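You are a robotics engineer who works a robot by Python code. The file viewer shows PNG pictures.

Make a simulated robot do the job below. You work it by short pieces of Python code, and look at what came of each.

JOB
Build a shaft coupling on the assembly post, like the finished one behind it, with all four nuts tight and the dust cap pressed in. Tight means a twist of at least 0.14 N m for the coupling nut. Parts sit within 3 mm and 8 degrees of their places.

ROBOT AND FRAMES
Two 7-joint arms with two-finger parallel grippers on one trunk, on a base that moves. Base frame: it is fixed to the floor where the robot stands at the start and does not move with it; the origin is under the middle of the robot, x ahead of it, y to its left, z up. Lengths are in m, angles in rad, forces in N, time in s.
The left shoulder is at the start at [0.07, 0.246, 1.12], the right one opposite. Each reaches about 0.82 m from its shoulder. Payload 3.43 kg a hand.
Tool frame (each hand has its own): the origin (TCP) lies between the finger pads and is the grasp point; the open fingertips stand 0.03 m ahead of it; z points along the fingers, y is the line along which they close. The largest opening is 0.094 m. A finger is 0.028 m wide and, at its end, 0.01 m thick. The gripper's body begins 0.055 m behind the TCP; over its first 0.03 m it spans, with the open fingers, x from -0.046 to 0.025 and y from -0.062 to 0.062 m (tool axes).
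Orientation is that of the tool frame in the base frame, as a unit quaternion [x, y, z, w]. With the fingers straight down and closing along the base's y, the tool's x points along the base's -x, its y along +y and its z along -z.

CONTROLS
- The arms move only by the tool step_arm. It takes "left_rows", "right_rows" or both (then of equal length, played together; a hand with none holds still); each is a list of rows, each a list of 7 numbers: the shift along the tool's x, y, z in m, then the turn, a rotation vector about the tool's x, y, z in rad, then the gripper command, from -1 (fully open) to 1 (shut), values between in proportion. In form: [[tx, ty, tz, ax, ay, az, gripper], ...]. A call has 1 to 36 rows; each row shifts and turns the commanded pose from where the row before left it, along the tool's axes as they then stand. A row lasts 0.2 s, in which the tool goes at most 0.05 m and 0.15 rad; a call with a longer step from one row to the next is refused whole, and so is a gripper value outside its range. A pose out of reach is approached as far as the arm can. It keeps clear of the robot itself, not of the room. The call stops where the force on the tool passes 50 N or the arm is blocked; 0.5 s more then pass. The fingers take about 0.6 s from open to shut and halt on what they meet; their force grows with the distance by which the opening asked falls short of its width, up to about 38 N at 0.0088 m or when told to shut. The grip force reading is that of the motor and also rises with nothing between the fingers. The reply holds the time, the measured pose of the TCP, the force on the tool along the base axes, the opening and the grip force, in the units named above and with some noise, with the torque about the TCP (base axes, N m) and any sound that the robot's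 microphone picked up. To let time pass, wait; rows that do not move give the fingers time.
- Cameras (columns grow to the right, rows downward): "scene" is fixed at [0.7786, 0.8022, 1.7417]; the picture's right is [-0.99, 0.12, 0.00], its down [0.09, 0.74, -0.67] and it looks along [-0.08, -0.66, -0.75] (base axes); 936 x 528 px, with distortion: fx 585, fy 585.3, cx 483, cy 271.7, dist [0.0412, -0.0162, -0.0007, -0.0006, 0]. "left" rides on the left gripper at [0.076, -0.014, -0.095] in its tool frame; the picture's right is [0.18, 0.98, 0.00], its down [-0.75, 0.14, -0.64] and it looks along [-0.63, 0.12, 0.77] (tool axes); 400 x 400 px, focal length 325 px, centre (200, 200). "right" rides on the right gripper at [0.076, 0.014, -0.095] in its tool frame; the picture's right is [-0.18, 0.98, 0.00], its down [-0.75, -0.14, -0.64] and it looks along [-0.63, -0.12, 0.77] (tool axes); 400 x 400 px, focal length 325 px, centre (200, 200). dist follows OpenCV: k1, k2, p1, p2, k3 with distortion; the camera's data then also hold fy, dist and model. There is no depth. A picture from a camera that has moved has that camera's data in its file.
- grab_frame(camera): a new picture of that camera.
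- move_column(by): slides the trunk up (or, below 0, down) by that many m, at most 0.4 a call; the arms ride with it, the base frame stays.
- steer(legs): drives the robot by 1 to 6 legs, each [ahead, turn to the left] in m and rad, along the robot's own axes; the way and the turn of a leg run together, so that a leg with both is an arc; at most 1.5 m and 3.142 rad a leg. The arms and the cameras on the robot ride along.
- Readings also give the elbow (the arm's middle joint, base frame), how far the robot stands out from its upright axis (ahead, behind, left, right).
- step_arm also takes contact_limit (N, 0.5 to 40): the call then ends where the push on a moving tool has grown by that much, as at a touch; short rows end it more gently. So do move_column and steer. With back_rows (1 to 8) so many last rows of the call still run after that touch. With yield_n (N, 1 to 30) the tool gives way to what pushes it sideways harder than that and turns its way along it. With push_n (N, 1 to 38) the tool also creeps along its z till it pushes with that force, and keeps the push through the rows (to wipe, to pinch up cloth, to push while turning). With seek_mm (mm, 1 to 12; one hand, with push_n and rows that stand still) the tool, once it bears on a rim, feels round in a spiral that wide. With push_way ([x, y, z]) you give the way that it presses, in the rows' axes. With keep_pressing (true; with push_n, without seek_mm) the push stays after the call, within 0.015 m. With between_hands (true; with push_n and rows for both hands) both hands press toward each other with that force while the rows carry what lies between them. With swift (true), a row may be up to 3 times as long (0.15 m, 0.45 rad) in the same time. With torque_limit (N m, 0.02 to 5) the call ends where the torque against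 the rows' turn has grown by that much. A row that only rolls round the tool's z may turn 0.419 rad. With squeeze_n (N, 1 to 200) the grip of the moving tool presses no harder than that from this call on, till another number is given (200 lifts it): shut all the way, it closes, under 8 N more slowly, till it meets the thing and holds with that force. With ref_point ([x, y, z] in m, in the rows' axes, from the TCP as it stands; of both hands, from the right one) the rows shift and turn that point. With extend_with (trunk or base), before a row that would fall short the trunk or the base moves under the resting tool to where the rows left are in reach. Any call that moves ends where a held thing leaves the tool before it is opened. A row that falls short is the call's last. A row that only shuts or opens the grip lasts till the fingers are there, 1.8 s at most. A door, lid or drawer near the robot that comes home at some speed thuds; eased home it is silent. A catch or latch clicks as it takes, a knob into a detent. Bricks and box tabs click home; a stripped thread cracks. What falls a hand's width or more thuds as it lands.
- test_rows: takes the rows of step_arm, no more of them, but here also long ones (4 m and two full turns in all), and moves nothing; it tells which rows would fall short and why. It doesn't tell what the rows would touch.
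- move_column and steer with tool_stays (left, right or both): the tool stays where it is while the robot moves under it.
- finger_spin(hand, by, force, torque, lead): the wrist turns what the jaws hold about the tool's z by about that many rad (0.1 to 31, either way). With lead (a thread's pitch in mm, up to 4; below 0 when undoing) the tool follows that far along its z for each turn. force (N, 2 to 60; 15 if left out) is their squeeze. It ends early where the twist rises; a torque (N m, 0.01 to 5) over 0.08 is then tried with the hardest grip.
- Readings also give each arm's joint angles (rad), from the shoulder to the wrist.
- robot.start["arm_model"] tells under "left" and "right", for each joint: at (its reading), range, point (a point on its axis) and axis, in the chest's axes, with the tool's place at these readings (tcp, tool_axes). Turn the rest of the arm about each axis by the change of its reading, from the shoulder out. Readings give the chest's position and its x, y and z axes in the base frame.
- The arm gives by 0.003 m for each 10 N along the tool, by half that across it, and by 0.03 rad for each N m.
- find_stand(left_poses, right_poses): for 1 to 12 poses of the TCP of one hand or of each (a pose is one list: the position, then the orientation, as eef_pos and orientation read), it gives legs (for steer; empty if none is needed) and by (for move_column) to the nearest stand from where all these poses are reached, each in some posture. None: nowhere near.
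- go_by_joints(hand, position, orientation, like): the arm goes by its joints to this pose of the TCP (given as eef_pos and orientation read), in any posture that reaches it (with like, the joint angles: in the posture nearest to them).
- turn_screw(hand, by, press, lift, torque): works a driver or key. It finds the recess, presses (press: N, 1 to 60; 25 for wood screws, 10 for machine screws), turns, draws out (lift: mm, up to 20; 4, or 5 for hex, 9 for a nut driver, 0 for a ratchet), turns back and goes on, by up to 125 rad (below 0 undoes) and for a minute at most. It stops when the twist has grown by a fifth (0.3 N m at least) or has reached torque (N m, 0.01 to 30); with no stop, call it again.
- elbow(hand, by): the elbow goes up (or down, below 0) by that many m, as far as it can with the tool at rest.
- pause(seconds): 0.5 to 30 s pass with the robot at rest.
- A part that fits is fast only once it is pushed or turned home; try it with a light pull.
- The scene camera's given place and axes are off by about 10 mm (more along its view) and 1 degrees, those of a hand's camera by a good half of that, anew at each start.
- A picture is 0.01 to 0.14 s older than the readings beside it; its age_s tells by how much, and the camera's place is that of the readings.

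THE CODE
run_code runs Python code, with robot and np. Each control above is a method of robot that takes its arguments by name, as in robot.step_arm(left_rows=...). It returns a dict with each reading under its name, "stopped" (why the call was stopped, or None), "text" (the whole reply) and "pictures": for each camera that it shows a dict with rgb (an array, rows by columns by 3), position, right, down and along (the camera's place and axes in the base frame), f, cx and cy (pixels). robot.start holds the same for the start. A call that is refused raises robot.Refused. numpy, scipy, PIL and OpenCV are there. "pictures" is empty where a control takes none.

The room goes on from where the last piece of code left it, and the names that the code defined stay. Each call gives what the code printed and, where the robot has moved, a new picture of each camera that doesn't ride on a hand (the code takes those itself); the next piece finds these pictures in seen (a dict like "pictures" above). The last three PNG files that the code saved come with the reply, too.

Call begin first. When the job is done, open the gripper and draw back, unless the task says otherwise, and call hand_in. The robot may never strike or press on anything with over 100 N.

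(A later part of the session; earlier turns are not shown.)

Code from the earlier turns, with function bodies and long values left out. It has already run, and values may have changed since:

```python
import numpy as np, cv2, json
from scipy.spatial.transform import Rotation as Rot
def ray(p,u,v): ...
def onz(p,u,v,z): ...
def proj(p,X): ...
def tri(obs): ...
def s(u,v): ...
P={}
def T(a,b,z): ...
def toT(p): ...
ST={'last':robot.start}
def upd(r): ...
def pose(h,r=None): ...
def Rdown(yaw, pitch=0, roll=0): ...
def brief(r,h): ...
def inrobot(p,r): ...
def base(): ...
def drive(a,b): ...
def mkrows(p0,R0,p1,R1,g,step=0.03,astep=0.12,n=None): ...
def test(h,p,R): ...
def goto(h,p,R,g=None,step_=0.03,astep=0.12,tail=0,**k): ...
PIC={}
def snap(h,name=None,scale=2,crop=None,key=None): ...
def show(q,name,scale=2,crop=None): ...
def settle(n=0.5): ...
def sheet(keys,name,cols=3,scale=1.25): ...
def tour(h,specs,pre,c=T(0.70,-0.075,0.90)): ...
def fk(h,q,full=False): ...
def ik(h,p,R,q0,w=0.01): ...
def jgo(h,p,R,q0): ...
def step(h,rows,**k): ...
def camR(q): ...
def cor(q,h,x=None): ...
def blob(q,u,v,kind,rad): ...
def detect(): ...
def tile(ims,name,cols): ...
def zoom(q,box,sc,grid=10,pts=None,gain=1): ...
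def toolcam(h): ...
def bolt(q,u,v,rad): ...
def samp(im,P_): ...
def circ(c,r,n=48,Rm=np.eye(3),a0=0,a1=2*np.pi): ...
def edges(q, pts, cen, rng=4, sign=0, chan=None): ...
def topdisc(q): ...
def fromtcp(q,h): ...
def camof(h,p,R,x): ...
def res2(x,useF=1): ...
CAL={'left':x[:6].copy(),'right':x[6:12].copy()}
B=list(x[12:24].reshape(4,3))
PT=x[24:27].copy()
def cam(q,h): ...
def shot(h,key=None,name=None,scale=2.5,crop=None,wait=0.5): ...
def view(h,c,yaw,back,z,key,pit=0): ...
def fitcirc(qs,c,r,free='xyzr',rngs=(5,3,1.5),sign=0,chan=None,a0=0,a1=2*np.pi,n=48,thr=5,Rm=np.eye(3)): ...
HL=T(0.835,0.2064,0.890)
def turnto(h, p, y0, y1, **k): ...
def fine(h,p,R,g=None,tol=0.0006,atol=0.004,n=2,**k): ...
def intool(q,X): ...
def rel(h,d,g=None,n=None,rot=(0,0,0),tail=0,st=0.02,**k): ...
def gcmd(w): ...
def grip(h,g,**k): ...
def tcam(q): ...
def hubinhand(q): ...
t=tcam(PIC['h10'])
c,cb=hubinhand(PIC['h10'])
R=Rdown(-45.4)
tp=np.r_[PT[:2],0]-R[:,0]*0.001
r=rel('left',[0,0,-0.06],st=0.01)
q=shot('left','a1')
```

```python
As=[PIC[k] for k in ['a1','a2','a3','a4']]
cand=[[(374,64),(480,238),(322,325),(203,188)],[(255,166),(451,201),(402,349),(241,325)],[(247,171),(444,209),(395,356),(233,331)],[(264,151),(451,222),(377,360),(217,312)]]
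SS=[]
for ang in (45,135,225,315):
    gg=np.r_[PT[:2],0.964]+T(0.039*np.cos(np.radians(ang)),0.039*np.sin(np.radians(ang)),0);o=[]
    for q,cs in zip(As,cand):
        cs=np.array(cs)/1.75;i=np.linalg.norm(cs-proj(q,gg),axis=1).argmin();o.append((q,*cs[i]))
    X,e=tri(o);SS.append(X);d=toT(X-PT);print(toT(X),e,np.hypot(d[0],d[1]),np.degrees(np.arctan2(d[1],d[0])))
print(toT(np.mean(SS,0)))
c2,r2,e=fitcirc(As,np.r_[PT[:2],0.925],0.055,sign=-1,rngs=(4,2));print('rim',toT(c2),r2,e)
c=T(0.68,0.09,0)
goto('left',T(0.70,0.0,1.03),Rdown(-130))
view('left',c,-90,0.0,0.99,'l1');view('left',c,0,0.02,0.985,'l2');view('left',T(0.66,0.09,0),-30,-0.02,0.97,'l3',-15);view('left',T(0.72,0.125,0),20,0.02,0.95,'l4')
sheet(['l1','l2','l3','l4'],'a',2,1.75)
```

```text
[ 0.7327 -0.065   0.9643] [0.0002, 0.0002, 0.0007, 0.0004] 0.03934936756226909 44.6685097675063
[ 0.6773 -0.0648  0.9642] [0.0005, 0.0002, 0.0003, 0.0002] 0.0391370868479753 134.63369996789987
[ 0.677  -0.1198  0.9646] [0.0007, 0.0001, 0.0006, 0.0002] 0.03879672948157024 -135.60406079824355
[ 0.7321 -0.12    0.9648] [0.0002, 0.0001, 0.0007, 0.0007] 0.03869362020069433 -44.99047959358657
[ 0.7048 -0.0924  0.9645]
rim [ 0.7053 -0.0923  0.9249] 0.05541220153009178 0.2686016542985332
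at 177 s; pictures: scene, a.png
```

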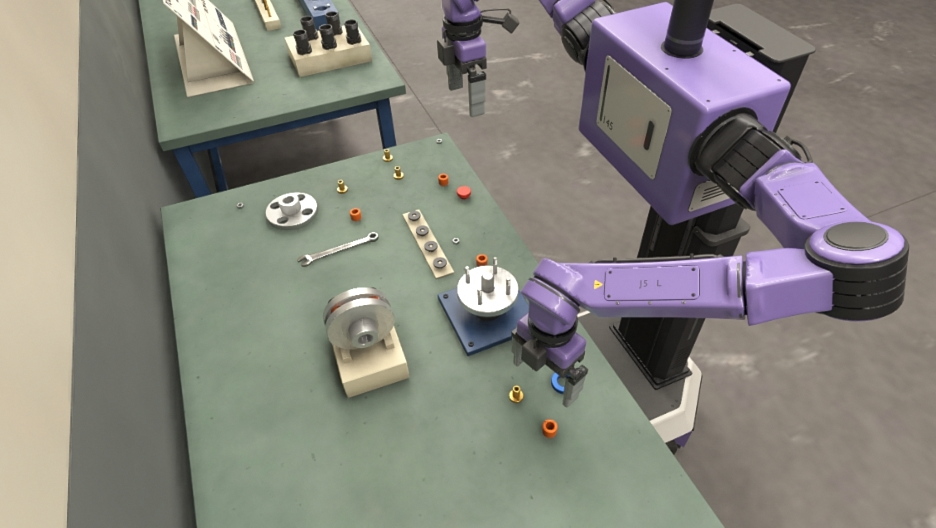

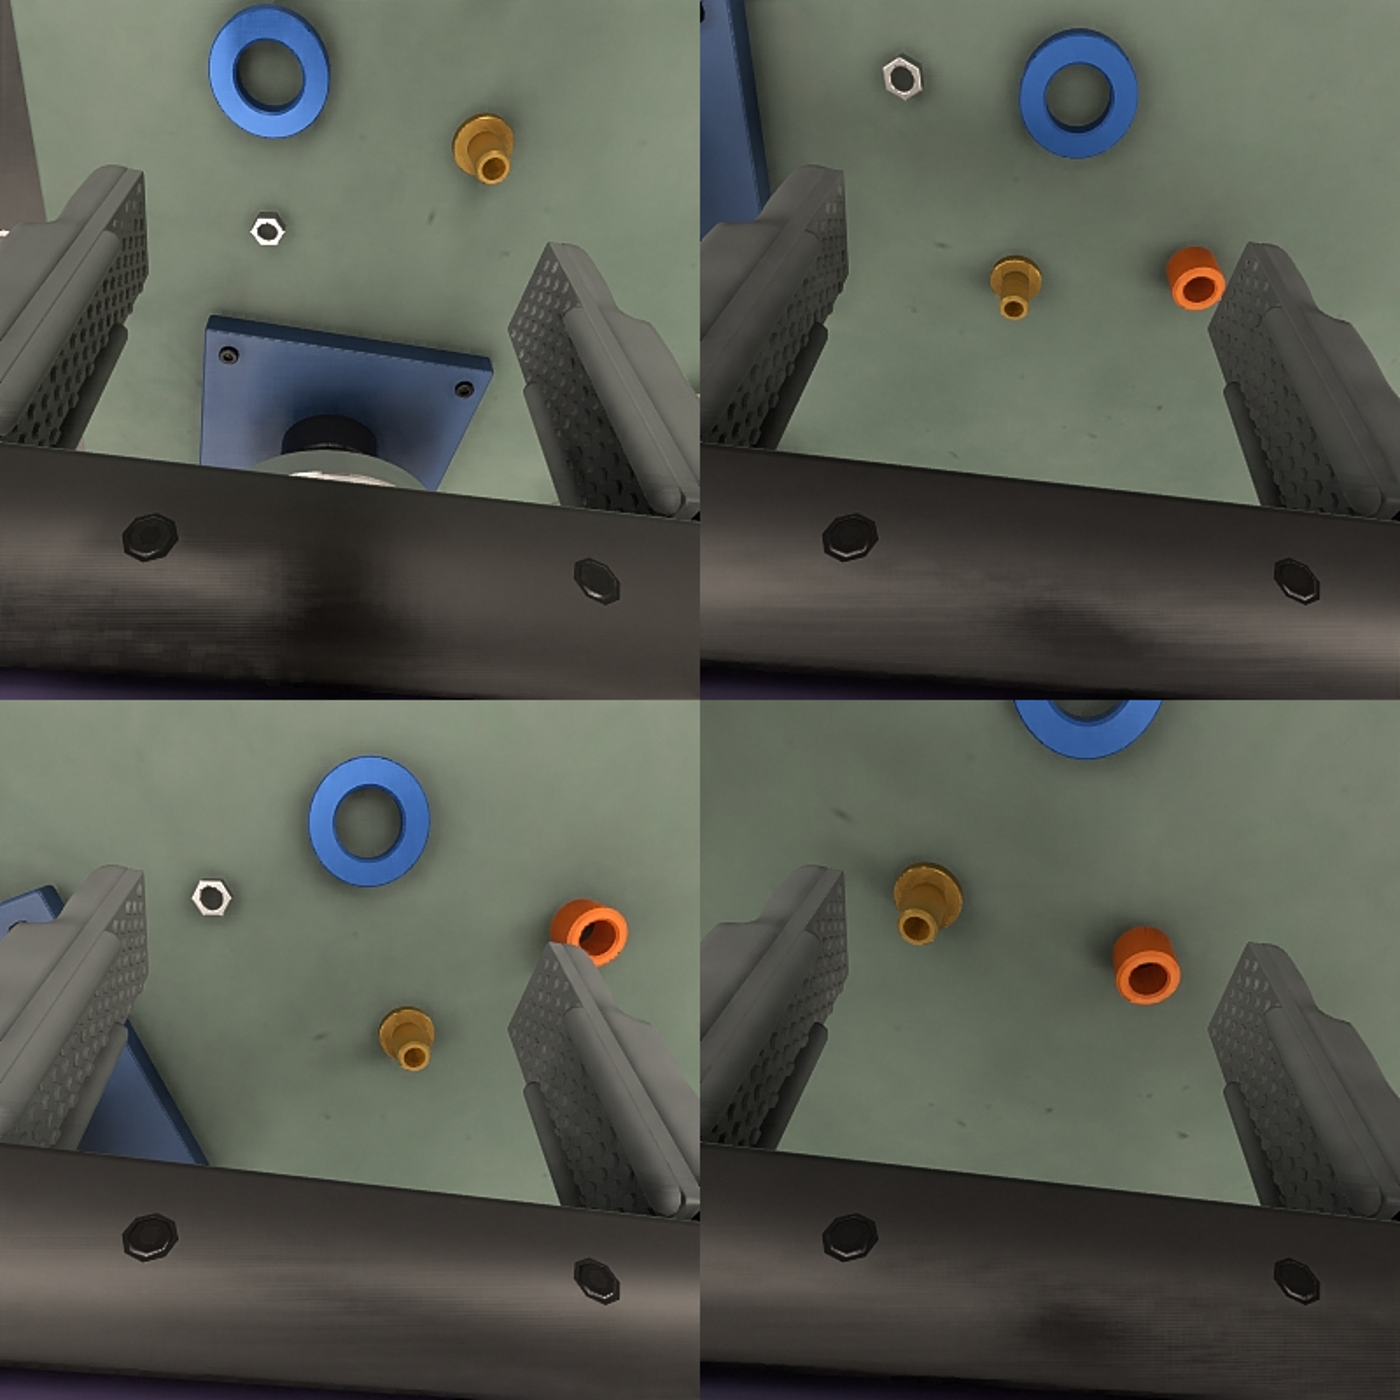

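```python
Ls=[PIC[k] for k in ['l1','l2','l3','l4']];f=1.75
def o_(i,u,v): return (Ls[i],(u%700)/f,(v%700)/f)
X={}
X['ring']=tri([o_(0,269,75),o_(1,1078,97),o_(2,369,821)])
X['nut']=tri([o_(0,267,232),o_(1,903,78),o_(2,211,898)])
X['sl']=tri([o_(0,492,166),o_(1,1013,307),o_(2,414,1056),o_(3,917,927)])
X['bush']=tri([o_(1,1197,287),o_(2,597,935),o_(3,1147,977)])
for k in X: print(k,toT(X[k][0]),X[k][1])
ims=[]
for k,qs,rs in [('ring',Ls[:3],(0.0225,0.013)),('sl',Ls,(0.0065,0.004)),('bush',[Ls[1],Ls[3]],(0.011,0.007)),('nut',Ls[:3],(0.004,))]:
    fits=[fitcirc(qs,X[k][0],r_,'xyr',rngs=(2,1.5)) for r_ in rs]
    print(k,[(toT(c),round(r_,4),round(e,2)) for c,r_,e in fits])
    for q in (qs[0],qs[-1]):
        u,v=proj(q,X[k][0])[0];ims.append(zoom(q,(u-40,v-45,u+40,v+35),4.5,10,[proj(q,circ(c,r_,16)) for c,r_,e in fits]))
tile(ims,'a',4)
```

```text
ring [0.6495 0.1021 0.8585] [0.0007, 0.0003, 0.0006]
nut [0.6549 0.0381 0.8581] [0.0007, 0.0007, 0.0003]
sl [0.736  0.0908 0.8752] [0.0002, 0.0004, 0.0004, 0.0004]
bush [0.7143 0.1692 0.8707] [0.0003, 0.0007, 0.0007]
ring [(array([0.6492, 0.1022, 0.8585]), np.float64(0.022), 0.12), (array([0.6499, 0.1019, 0.8585]), np.float64(0.0132), 0.06)]
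sl [(array([0.7357, 0.0908, 0.8752]), np.float64(0.006), 0.25), (array([0.7366, 0.0906, 0.8752]), np.float64(0.0043), 0.15)]
bush [(array([0.7149, 0.1694, 0.8707]), np.float64(0.0113), 0.16), (array([0.7151, 0.1695, 0.8707]), np.float64(0.0069), 0.05)]
nut [(array([0.6549, 0.0382, 0.8581]), np.float64(0.0043), 0.26)]
at 177 s; pictures: a.png
```

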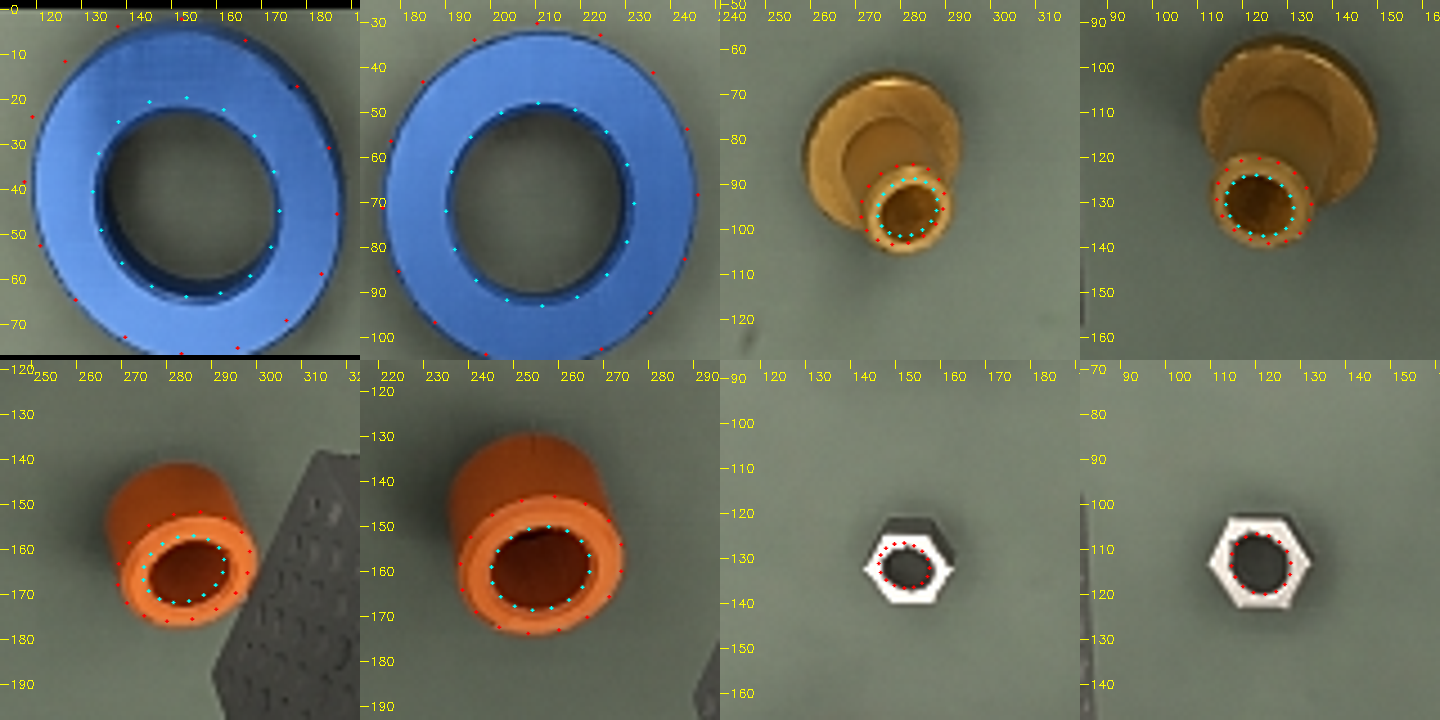

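```python
P['ring']=T(0.6495,0.102,0.8585);P['nutD']=T(0.6549,0.0382,0.858);P['sl4']=T(0.736,0.0907,0.8752);P['b4']=T(0.715,0.1694,0.8707)
r=goto('left',T(0.66,0.17,0.93),Rdown(0),g=gcmd(0.03))
r=fine('left',T(0.65,0.17,0.895),Rdown(0));brief(r,'left')
r=rel('left',[0,0,0.022],st=0.001,contact_limit=2);brief(r,'left')
r=settle(1);print(r['left_mean force'],r['left_eef_pos'])
q=shot('left','t1','a',wait=0)
r=rel('left',[0,0,-0.04]);brief(r,'left')
```

```text
left t 181.8 T [0.6504 0.1696 0.8954] z [ 0.0014  0.0043 -1.    ] yaw 0.3 F [0.0, 0.6, -0.7] M [0.03, 0.0, 0.01] gap 0.0301 gf 0.1 stop None
left t 185.6 T [0.6513 0.1696 0.8794] z [ 0.0033  0.0046 -1.    ] yaw 0.3 F [-0.8, 0.4, 0.3] M [0.02, -0.01, -0.01] gap 0.0301 gf 0.0 stop stopped in row 17 (left hand): the force on the tool changed by as much as was asked; the commanded pose now lies on the row's line, as far along as the tool got
[-0.13, 0.13, 0.5] [0.5726, 0.3536, 0.8794]
left t 187.5 T [0.6498 0.1705 0.9202] z [ 0.0014  0.0043 -1.    ] yaw 0.1 F [0.6, -0.2, -0.6] M [0.02, 0.02, 0.01] gap 0.0301 gf 0.0 stop None
at 187 s; pictures: scene, a.png
```

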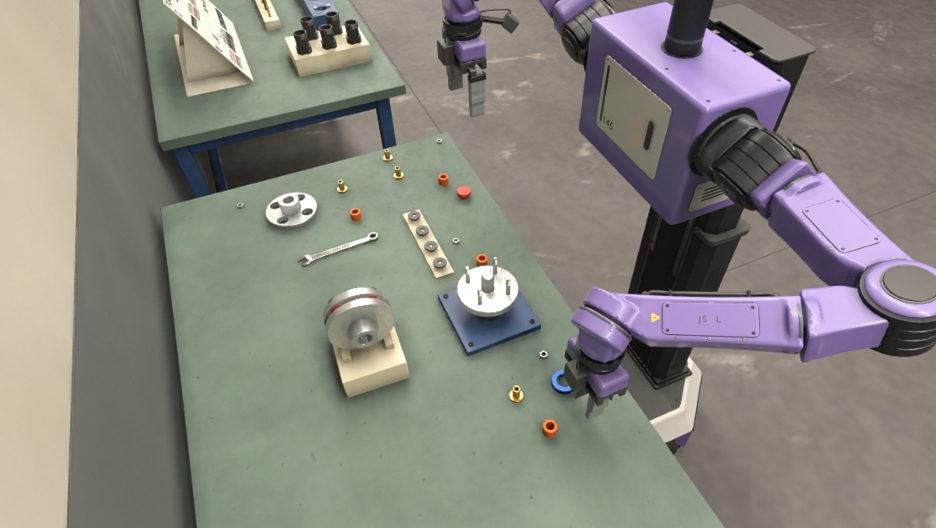

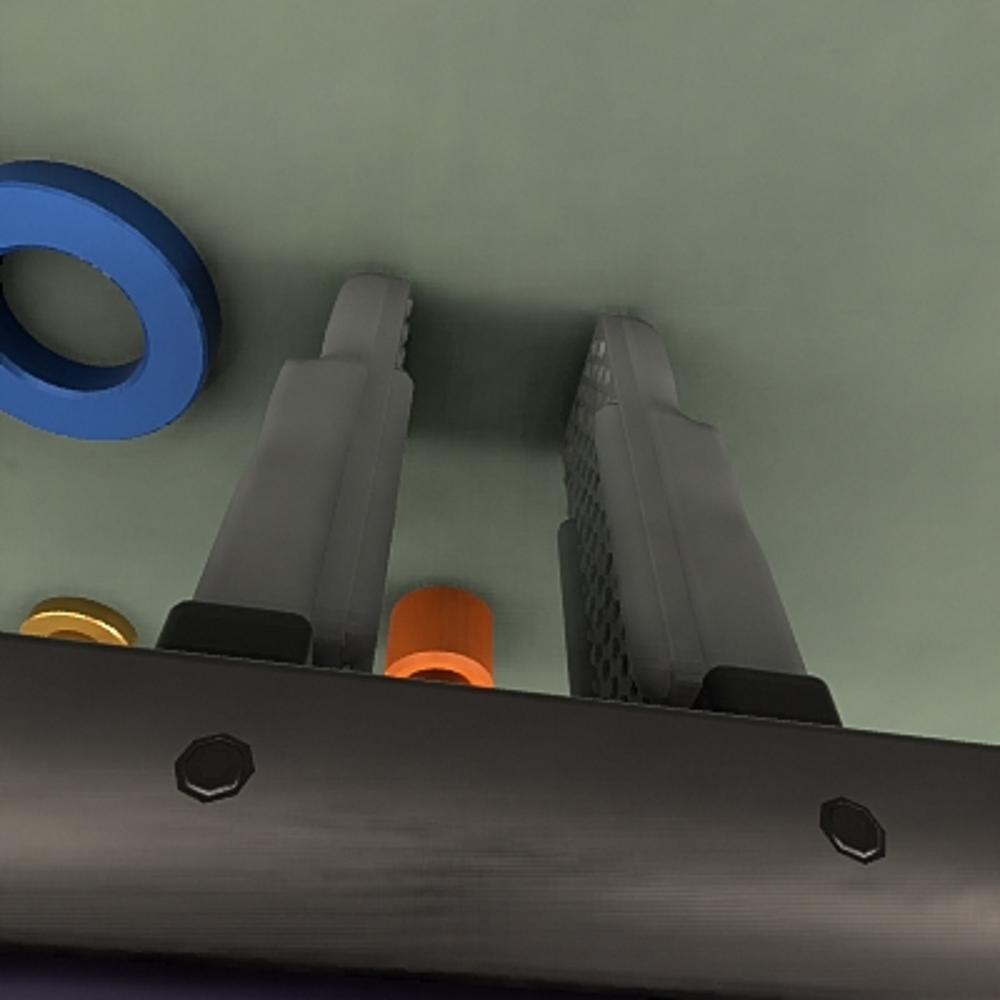

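```python
ZT=0.850;TIP=0.029
def blue(im): return im[...,2]-im[...,0]
def orange(im): return im[...,0]-im[...,2]
def hover(h,c,yaw,z,g,xoff=0):
    R=Rdown(yaw);return fine(h,np.r_[c[:2],z]-R[:,0]*xoff,R,g=g,n=1)
hover('left',P['ring'],0,0.905,gcmd(0.062))
q=shot('left','r1')
c,r_,e=fitcirc([q],P['ring'],0.0132,'xyr',rngs=(5,2,1.5));print(toT(c),r_,e,intool(q,c))
d=intool(q,c);p,R=pose('left')
r=rel('left',[d[0],d[1],p[2]-(ZT+TIP+0.0012)],st=0.004,contact_limit=3);brief(r,'left')
r=grip('left',1,squeeze_n=12);brief(r,'left')
r=grip('left',1,squeeze_n=25);brief(r,'left')
r=rel('left',[0,0,-0.04],st=0.01);brief(r,'left')
q2=shot('left','r2');t=tcam(q2)
c2,r2,e=fitcirc([t],[0,0,TIP+0.0012-0.0085],0.0132,'xyr',rngs=(5,2,1.5));print(c2,r2,e)
tile([zoom(q,(0,0,400,300),2,0,[proj(q,circ(c,r_,20))]),zoom(t,(0,0,400,300),2,0,[proj(t,circ(c2,r2,20))])],'a',2)
```

```text
[0.6511 0.102  0.8585] 0.012465886659629192 0.253997495257971 [-0.0015 -0.0006  0.0459]
left t 191.8 T [0.6504 0.1007 0.8803] z [-0.002  -0.0003 -1.    ] yaw -0.2 F [-0.2, -0.1, 0.5] M [-0.01, 0.02, -0.01] gap 0.0619 gf 0.2 stop None
left t 193.7 T [0.6502 0.1003 0.8802] z [ 0.  0. -1.] yaw 0.1 F [-0.1, 0.0, 3.1] M [0.02, 0.04, 0.0] gap 0.043 gf 11.1 stop None
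left t 194.4 T [0.6502 0.1002 0.8802] z [ 0.  0. -1.] yaw 0.1 F [-0.1, 0.4, 3.1] M [-0.04, -0.01, 0.0] gap 0.0426 gf 22.7 stop None
left t 195.9 T [0.6502 0.0992 0.9176] z [ 0.  0. -1.] yaw 0.1 F [0.4, -0.4, -1.1] M [-0.02, -0.01, -0.02] gap 0.0426 gf 22.5 stop None
[-0.0008  0.0002  0.0217] 0.012320946582728566 0.05746591833852988
at 196 s; pictures: scene, a.png
```

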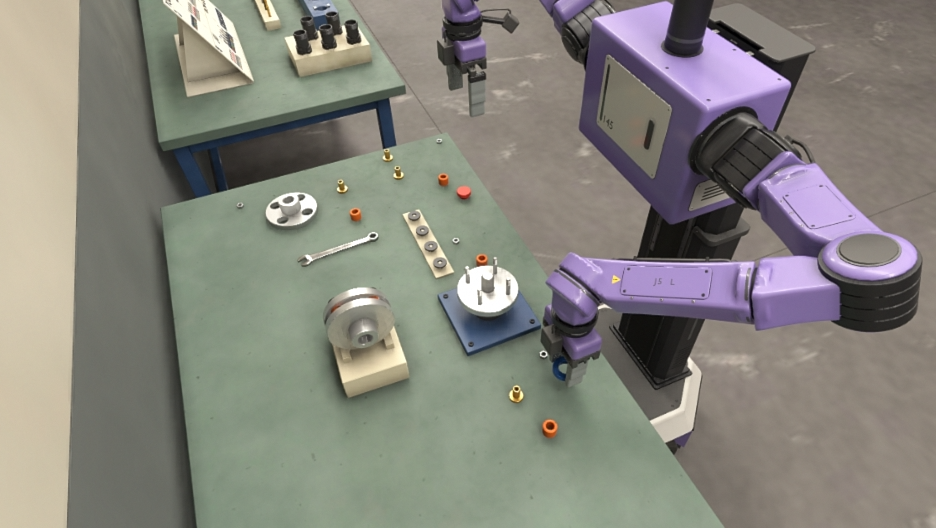

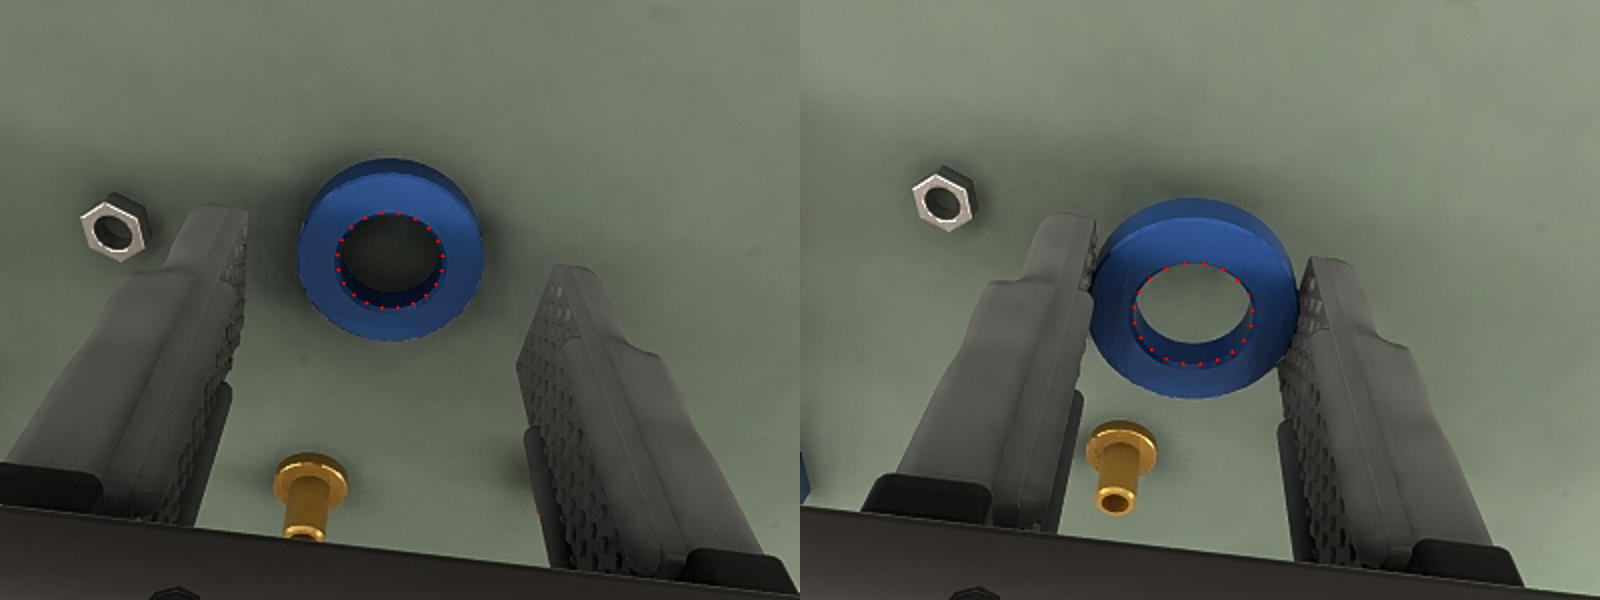

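```python
PC=T(0.7049,-0.0925,0)
off=np.array([-0.0008,0.0002,0])
goto('left',np.r_[pose('left')[0][:2],1.02],Rdown(0))
R=Rdown(0)
goto('left',PC-R@off+[0,0,1.02],R)
r=fine('left',PC-R@off+[0,0,1.003],R);brief(r,'left')
q=shot('left','r3')
c2,r2,e=fitcirc([q],PC+[0,0,0.925],0.0552,'xy',sign=-1,rngs=(4,2),thr=12,n=90);print('rim',toT(c2),r2,e,intool(q,c2))
tile([zoom(q,(0,0,400,300),3,0,[proj(q,circ(c2,r2)),proj(q,SS),proj(q,circ(PT,0.009,16))])],'a',1)
```

```text
left t 202.9 T [ 0.7025 -0.0908  1.0033] z [ 0.0037  0.0026 -1.    ] yaw 0.0 F [-1.2, -0.3, 1.0] M [-0.01, -0.01, 0.02] gap 0.0426 gf 23.1 stop None
rim [ 0.7044 -0.0925  0.925 ] 0.0552 0.0 [-0.0017 -0.0018  0.0782]
at 203 s; pictures: scene, a.png
```

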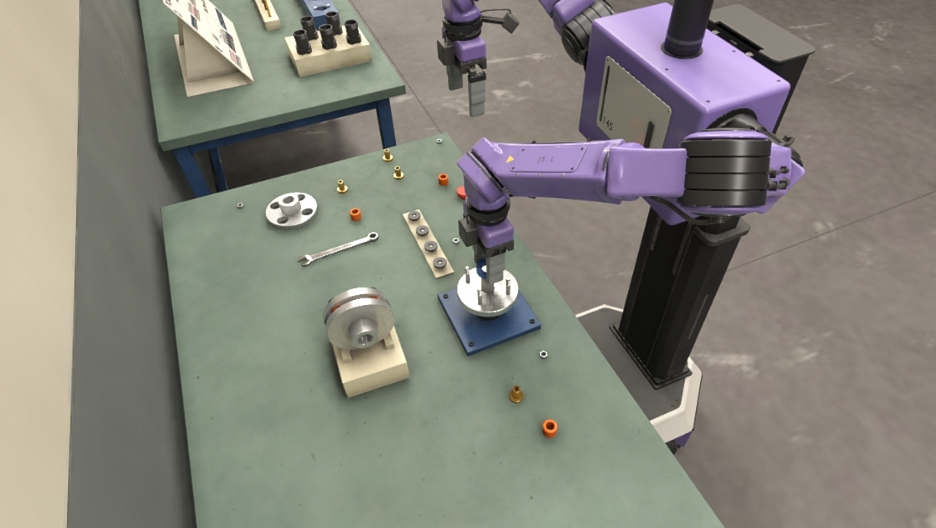

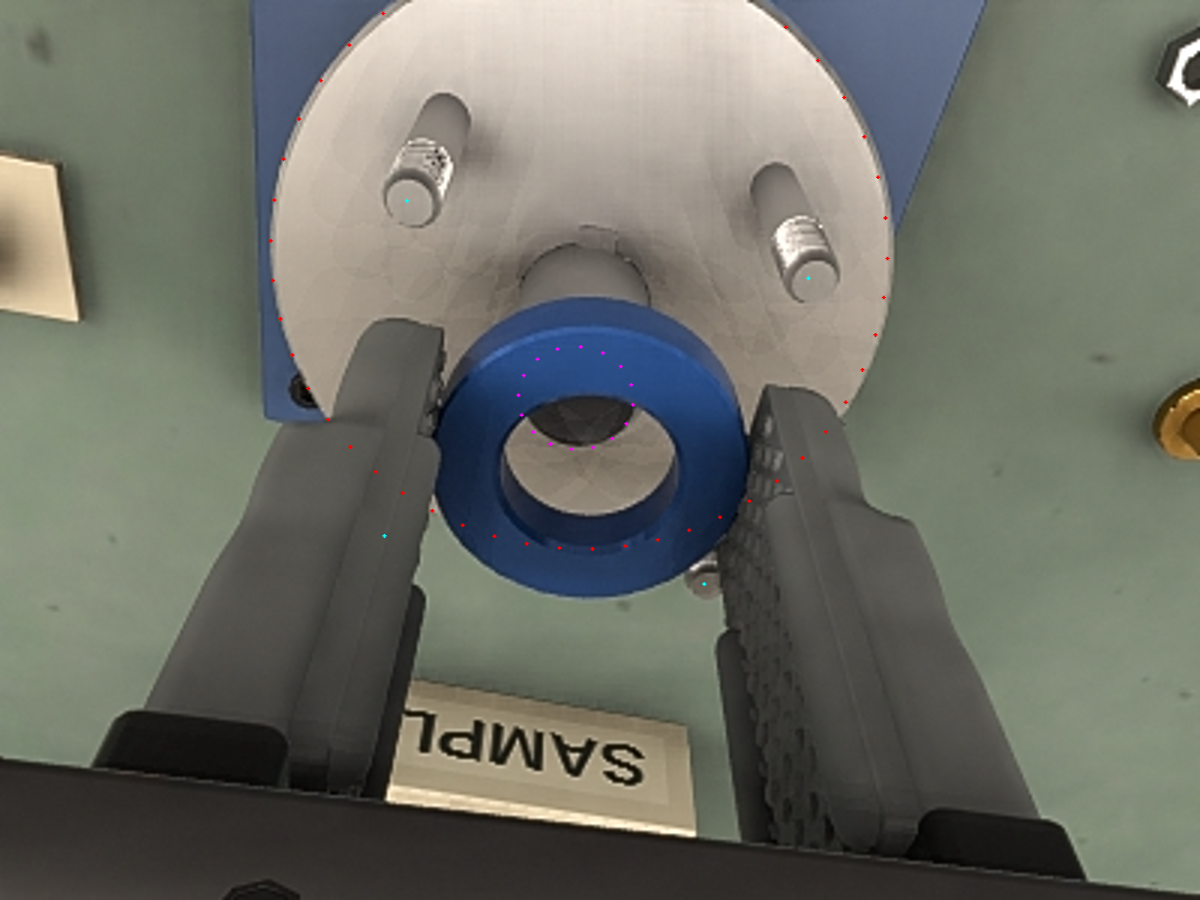

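```python
tp=PC-R@off+[0,0,1.000]
for i in range(7):
    p0,R0=pose('left');d=R0.T@(tp-p0);rv=Rot.from_matrix(R0.T@R).as_rotvec()
    r=rel('left',d,rot=rv if i<3 else (0,0,0),n=1,tail=1);p1=pose('left')[0];settle();p2,R2=pose('left')
    print('cmd',(d*1000).round(1),'got',(R0.T@(p1-p0)*1000).round(1),(R0.T@(p2-p0)*1000).round(1),'rot',(rv*1000).round(1))
```

```text
cmd [-1.5 -1.9  3.2] got [-2.6 -2.2  1.9] [-2.6 -2.3  1.9] rot [1.7 2.3 0.6]
cmd [1.1 0.4 1.3] got [0.9 0.7 0.6] [0.7 0.7 0.8] rot [-5.6 -2.9  0.6]
cmd [ 0.4 -0.3  0.5] got [ 1.4 -0.6  0.9] [ 1.5 -0.6  1. ] rot [-0.3  2.  -1.4]
cmd [-1.2  0.3 -0.5] got [-0.6  0.8 -0.5] [-0.7  0.6 -0.4] rot [-0.3  2.  -1.4]
cmd [-0.5 -0.3 -0.1] got [ 0.  -0.1 -0. ] [ 0.  -0.1 -0.1] rot [-0.3  2.  -1.4]
cmd [-0.5 -0.2  0. ] got [-2.7 -0.8  0. ] [-2.8 -0.8  0. ] rot [-0.3  2.  -1.4]
cmd [ 2.3  0.6 -0. ] got [ 2.5  0.7 -0.6] [ 2.3  0.8 -0.4] rot [-0.3  2.  -1.4]
at 211 s; pictures: scene
```

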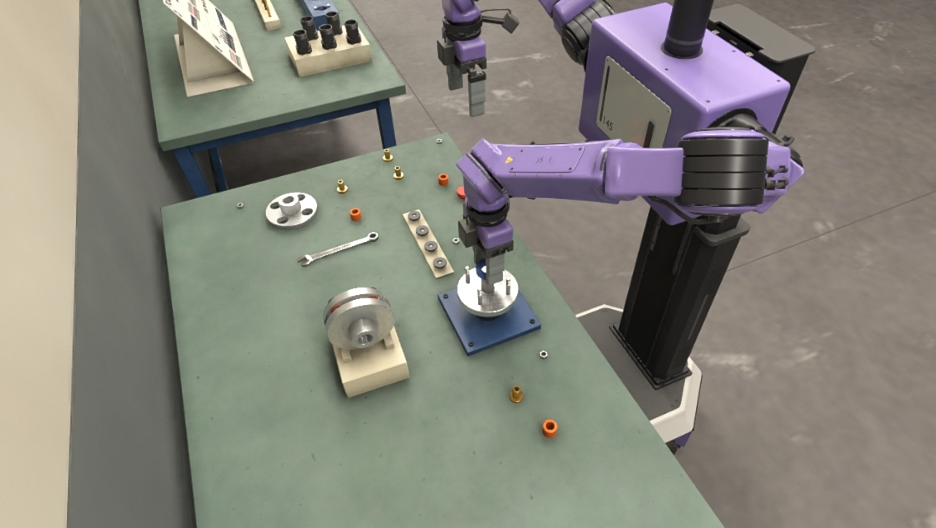

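```python
for i in range(10):
    p0,R0=pose('left');d=R0.T@(tp-p0)*0.7+np.array([0.001*(i%3==0),0,0])
    r=rel('left',d,n=1,tail=1);q=shot('left');p2,R2=pose('left')
    cs=[fitcirc([q],SS[j],0.0028,'xy',rngs=(3,2,1.5),sign=-1,n=24)[0]-SS[j] for j in (1,2)]
    c2,r2,e=fitcirc([q],PC+[0,0,0.925],0.0552,'xy',sign=-1,rngs=(4,2),thr=12,n=90)
    print('cmd',(d*1000).round(1),'got',(R0.T@(p2-p0)*1000).round(1),'err',(R.T@(p2-tp)*1000).round(1),'img-read',(R.T@cs[0]*1000).round(1)[:2],(R.T@cs[1]*1000).round(1)[:2],(R.T@(c2-PC)*1000).round(1)[:2],R2[:2,2])
```

```text
cmd [ 1.  -0.1  0.3] got [2.3 0.2 0.3] err [ 2.2  0.3 -0.1] img-read [-0.8  0.9] [-0.5  0.3] [ 0.2 -0.4] [0.002  0.0003]
cmd [-1.6 -0.2  0.1] got [-2.5 -1.9 -0.3] err [-0.2 -1.6 -0.4] img-read [ 0.4 -0.3] [0.6 0.3] [-0.3 -1.3] [0.002  0.0003]
cmd [0.2 1.1 0.3] got [1.1 1.6 1.1] err [0.9 0.  0.7] img-read [-0.8 -0.6] [-0.5 -0.7] [-0.5 -1. ] [0.002  0.0003]
cmd [ 0.4 -0.  -0.5] got [ 0.  -0.1  0.1] err [ 0.9 -0.1  0.8] img-read [-0.8 -0.7] [-0.6 -0.8] [-0.7 -1. ] [0.002  0.0003]
cmd [-0.6  0.1 -0.6] got [-0.   0.1  0. ] err [0.9 0.  0.8] img-read [-0.8 -0.6] [-0.6 -0.7] [-0.6 -1. ] [0.002  0.0003]
cmd [-0.6 -0.  -0.6] got [-0.9 -0.1 -1.2] err [-0.1 -0.1 -0.4] img-read [-0.4 -1. ] [-0.3 -1.3] [-0.3 -1.3] [0.002  0.0003]
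cmd [1.  0.  0.3] got [0.4 1.9 0.2] err [ 0.3  1.8 -0.2] img-read [-1.5  0.4] [-1.2 -0. ] [-0.8 -0.5] [0.002  0.0003]
cmd [-0.2 -1.3  0.1] got [ 0.9 -0.5  0.3] err [1.2 1.4 0.1] img-read [-0.8  0.9] [-0.7  0.6] [-0.2 -0.1] [0.002  0.0003]
cmd [-0.8 -1.  -0.1] got [-0.6 -3.1 -0.5] err [ 0.6 -1.7 -0.4] img-read [-0.7 -0.8] [-0.5 -1.1] [-0.5 -1.1] [-0.0003  0.002 ]
cmd [0.6 1.2 0.3] got [-1.   1.8 -0.7] err [-0.4  0.1 -1.1] img-read [ 1.  -0.4] [0.7 0.7] [-1.6 -0.7] [0.002  0.0003]
at 222 s; pictures: scene
```

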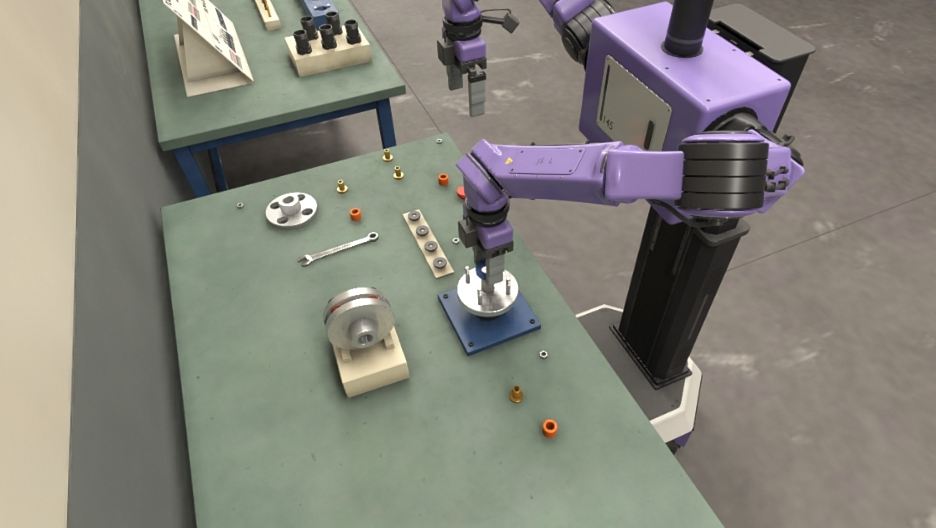

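```python
r=goto('left',PC-R@off+[0,0,0.975],R,step_=0.002,contact_limit=4);brief(r,'left')
if not r['stopped']:
    r=goto('left',PC-R@off+[0,0,0.950],R,step_=0.002,contact_limit=5);brief(r,'left')
q=shot('left','r4','a');print(ST['last']['left_mean force'])
```

```text
left t 225.2 T [ 0.7038 -0.0925  0.9729] z [-0.0065  0.0031 -1.    ] yaw -0.1 F [1.8, 0.2, 0.5] M [0.02, -0.04, 0.02] gap 0.0426 gf 22.8 stop None
STOP stopped in row 12 (left hand): the force on the tool changed by as much as was asked; the commanded pose now lies on the row's line, as far along as the tool got
left t 228.2 T [ 0.7043 -0.0923  0.9548] z [-0.0003  0.002  -1.    ] yaw 0.0 F [0.2, 0.2, 1.0] M [-0.06, -0.03, -0.01] gap 0.0426 gf 22.6 stop stopped in row 12 (left hand): the force on the tool changed by as much as was asked; the commanded pose now lies on the row's line, as far along as the tool got
[0.36, 0.55, 0.39]
at 229 s; pictures: scene, a.png
```

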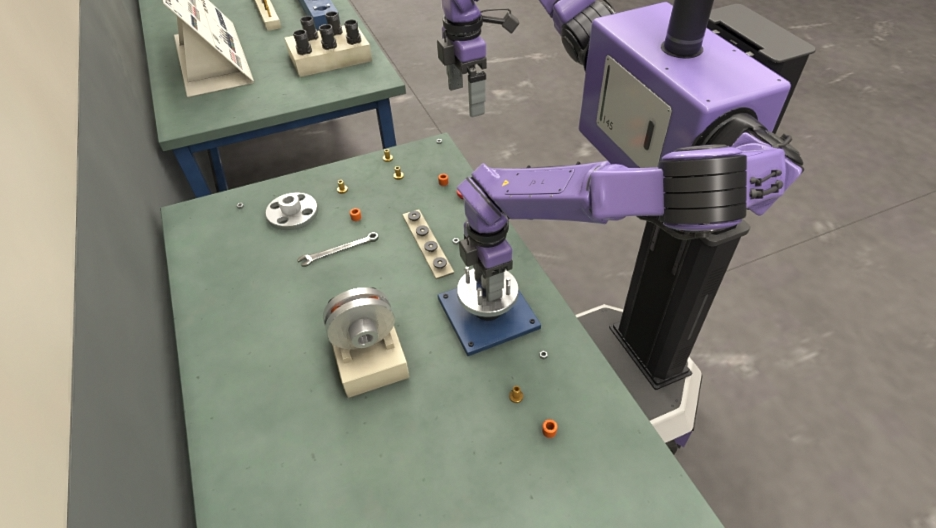

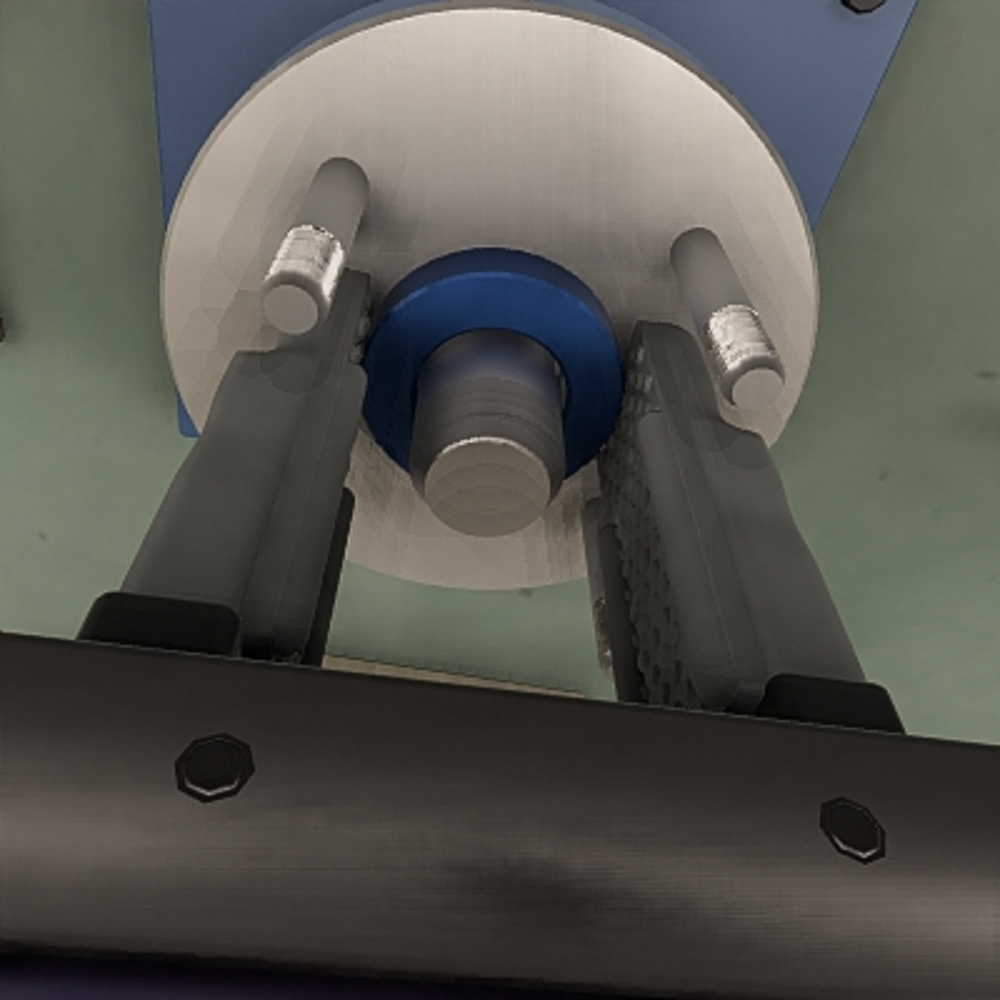

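```python
r=grip('left',gcmd(0.052));r=rel('left',[0,0,-0.06],st=0.01);brief(r,'left')
def pick(h,c,yaw,wopen,tiph,rfit,sq=(8,20),hov=0.022,lift=0.04,xoff=0,name='a',sign=0,ztab=None,rng=(5,2,1.5),chan=None,maxd=0.004):
    # c: centre of the part's top face; tiph: fingertip height over the bench
    ztab=ZT if ztab is None else ztab
    hover(h,c,yaw,c[2]+hov+TIP,gcmd(wopen),xoff)
    q=shot(h)
    cc,r_,e=fitcirc([q],c,rfit,'xy',rngs=rng,sign=sign,chan=chan);print('seen',toT(cc),'moved',((cc-c)*1000).round(1),round(e,2))
    ims=[zoom(q,(70,20,330,280),3,0,[proj(q,circ(cc,rfit,16))])]
    if np.linalg.norm(cc-c)>maxd: tile(ims,name,1);raise Exception('not where expected')
    R=Rdown(yaw);zt=ztab+tiph+TIP
    r=goto(h,np.r_[cc[:2],zt]-R[:,0]*xoff,R,step_=0.004,contact_limit=3);brief(r,h)
    if r['stopped'] and pose(h)[0][2]>zt+0.002: tile(ims,name,1);raise Exception('touched early')
    for s in sq: r=grip(h,1,squeeze_n=s)
    brief(r,h);zg=pose(h)[0][2]
    r=rel(h,[0,0,-lift],st=0.01)
    q2=shot(h,'held');t=tcam(q2);brief(ST['last'],h)
    c2,r2,e=fitcirc([t],[xoff,0,zt-c[2]],rfit,'xy',rngs=(6,3,1.5),sign=sign,chan=chan);print('in hand',c2,round(e,2),'zg',zg)
    ims.append(zoom(t,(130,90,270,230),5.57,0,[proj(t,circ(c2,rfit,16))]));tile(ims,name,2)
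    return c2,zg
goto('left',T(0.736,0.09,1.01),Rdown(-45))
off,zg=pick('left',P['sl4'],-45,0.034,0.0095,0.0043,sign=1)
```

```text
left t 231.2 T [ 0.7033 -0.0928  1.0164] z [-0.0003  0.002  -1.    ] yaw 0.0 F [0.2, 0.3, -0.6] M [0.01, 0.01, -0.01] gap 0.052 gf 0.1 stop None
seen [0.7365 0.0908 0.8752] moved [0.5 0.3 0. ] 0.02
left t 238.9 T [0.7372 0.0926 0.8904] z [ 0.0039 -0.001  -1.    ] yaw -45.0 F [0.1, -0.6, -0.2] M [0.02, 0.0, 0.01] gap 0.0336 gf 0.0 stop None
left t 241.9 T [0.735  0.0914 0.8884] z [ 0.0039 -0.001  -1.    ] yaw -45.0 F [-0.6, -0.7, -0.8] M [-0.02, 0.0, 0.01] gap 0.0122 gf 17.8 stop None
left t 243.7 T [0.7359 0.0919 0.9318] z [ 0.0039 -0.001  -1.    ] yaw -45.0 F [-0.8, -0.8, -0.3] M [0.01, 0.0, 0.02] gap 0.0122 gf 18.1 stop None
in hand [-0.      0.002   0.0133] 0.17 zg 0.8884
at 244 s; pictures: scene, a.png
```

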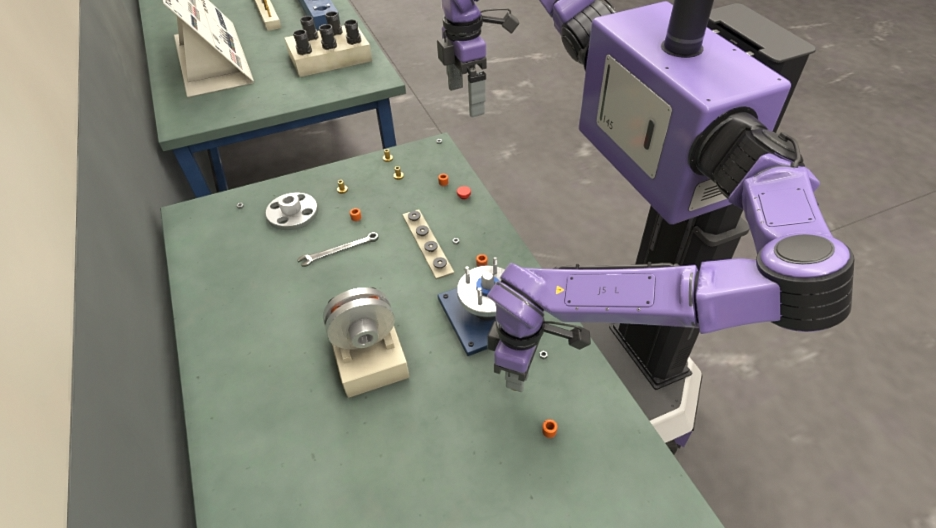

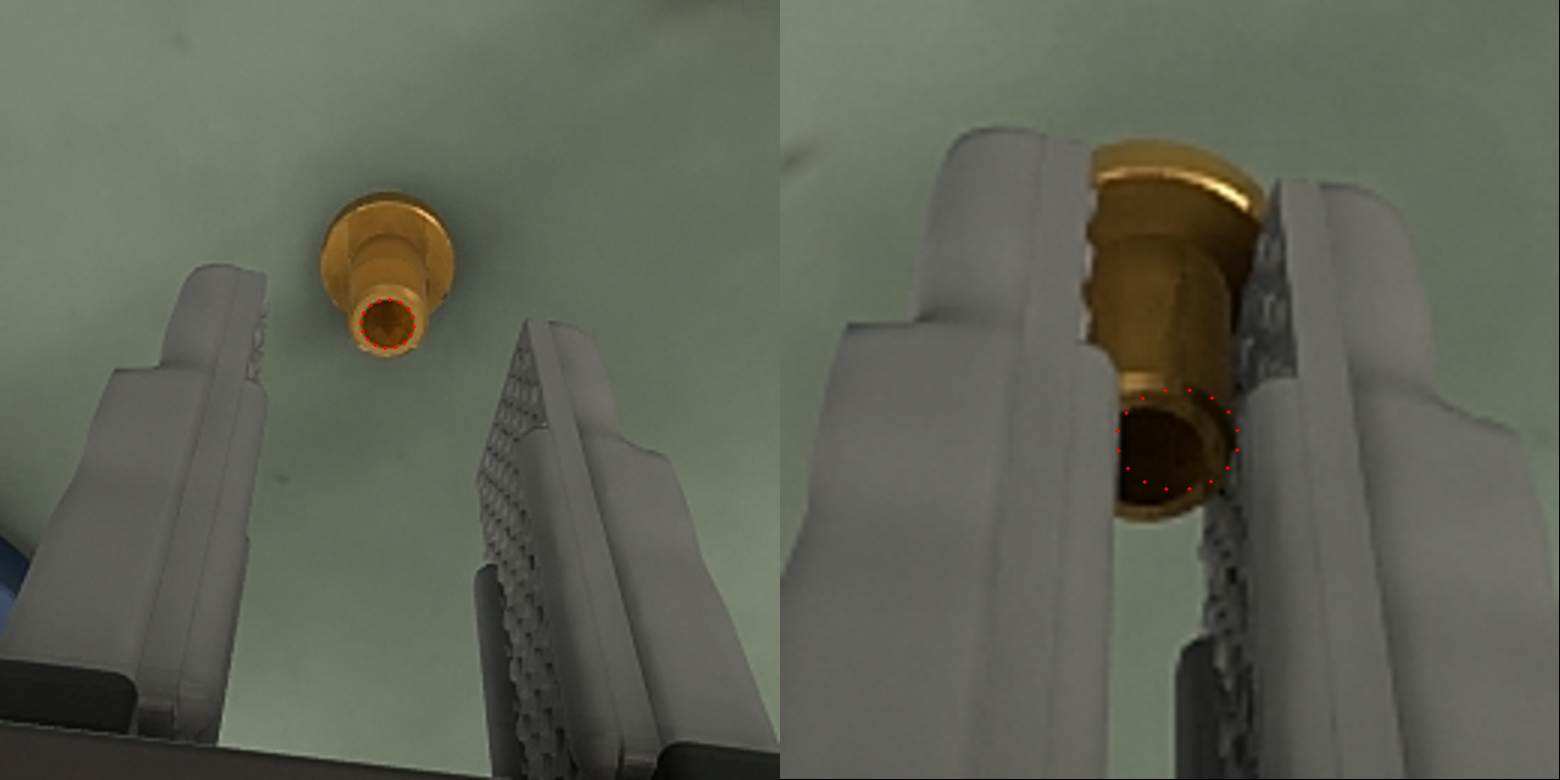

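```python
def score(q,pts,cen,sign=0,chan=None):
    uv=proj(q,pts);tg=np.gradient(uv,axis=0);nr=np.stack([tg[:,1],-tg[:,0]],1);nr/=np.linalg.norm(nr,axis=1)[:,None]
    nr*=np.sign(((uv-proj(q,cen))*nr).sum(1))[:,None]
    im=q['rgb'].astype(float);ch=[im[...,i] for i in range(3)] if chan is None else [chan(im)]
    g=np.stack([samp(c,uv+0.8*nr)-samp(c,uv-0.8*nr) for c in ch],-1)
    g=np.linalg.norm(g,axis=-1) if sign==0 else sign*g.mean(-1)
    return np.mean(np.sign(g)*np.sqrt(np.abs(g)))
def fitx(t,arcs,x0=0,rng=0.004):
    # arcs: (z, r, centre angle, half width, sign, chan)
    xs=x0+np.arange(-rng,rng,0.0001)
    S=np.array([[score(t,circ([x,0,z],r,15,a0=a-w,a1=a+w),[x,0,z],sg,ch) for x in xs] for z,r,a,w,sg,ch in arcs])
    x=xs[S.sum(0).argmax()];print('x each',(xs[S.argmax(1)]*1000).round(1),'all %.1f'%(x*1000))
    return x,[proj(t,circ([x,0,z],r,9,a0=a-w,a1=a+w)) for z,r,a,w,sg,ch in arcs]
qs=[PIC['l4'],PIC['l1'],PIC['l2'],PIC['l3']]
print(fitcirc(qs,P['sl4'],0.0066,'xyr',sign=-1,chan=orange,rngs=(3,2,1.5)))
def sleevearcs(zt): return [(zt,0.0066,np.pi,0.55,-1,orange),(zt,0.0043,np.pi,0.6,1,None),(zt,0.0043,0,0.6,1,None),(zt+0.025,0.012,0,0.35,-1,orange)]
t=tcam(PIC['held']);x,pts=fitx(t,sleevearcs(0.0133))
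tile([zoom(t,(130,90,270,230),7,0,pts)],'a',1)
```

```text
(array([0.6769, 0.3031, 0.8752]), np.float64(0.006339315003630276), 0.15920270729464875)
x each [-1.  -3.4 -2.  -1.6] all -1.8
at 244 s; pictures: a.png
```

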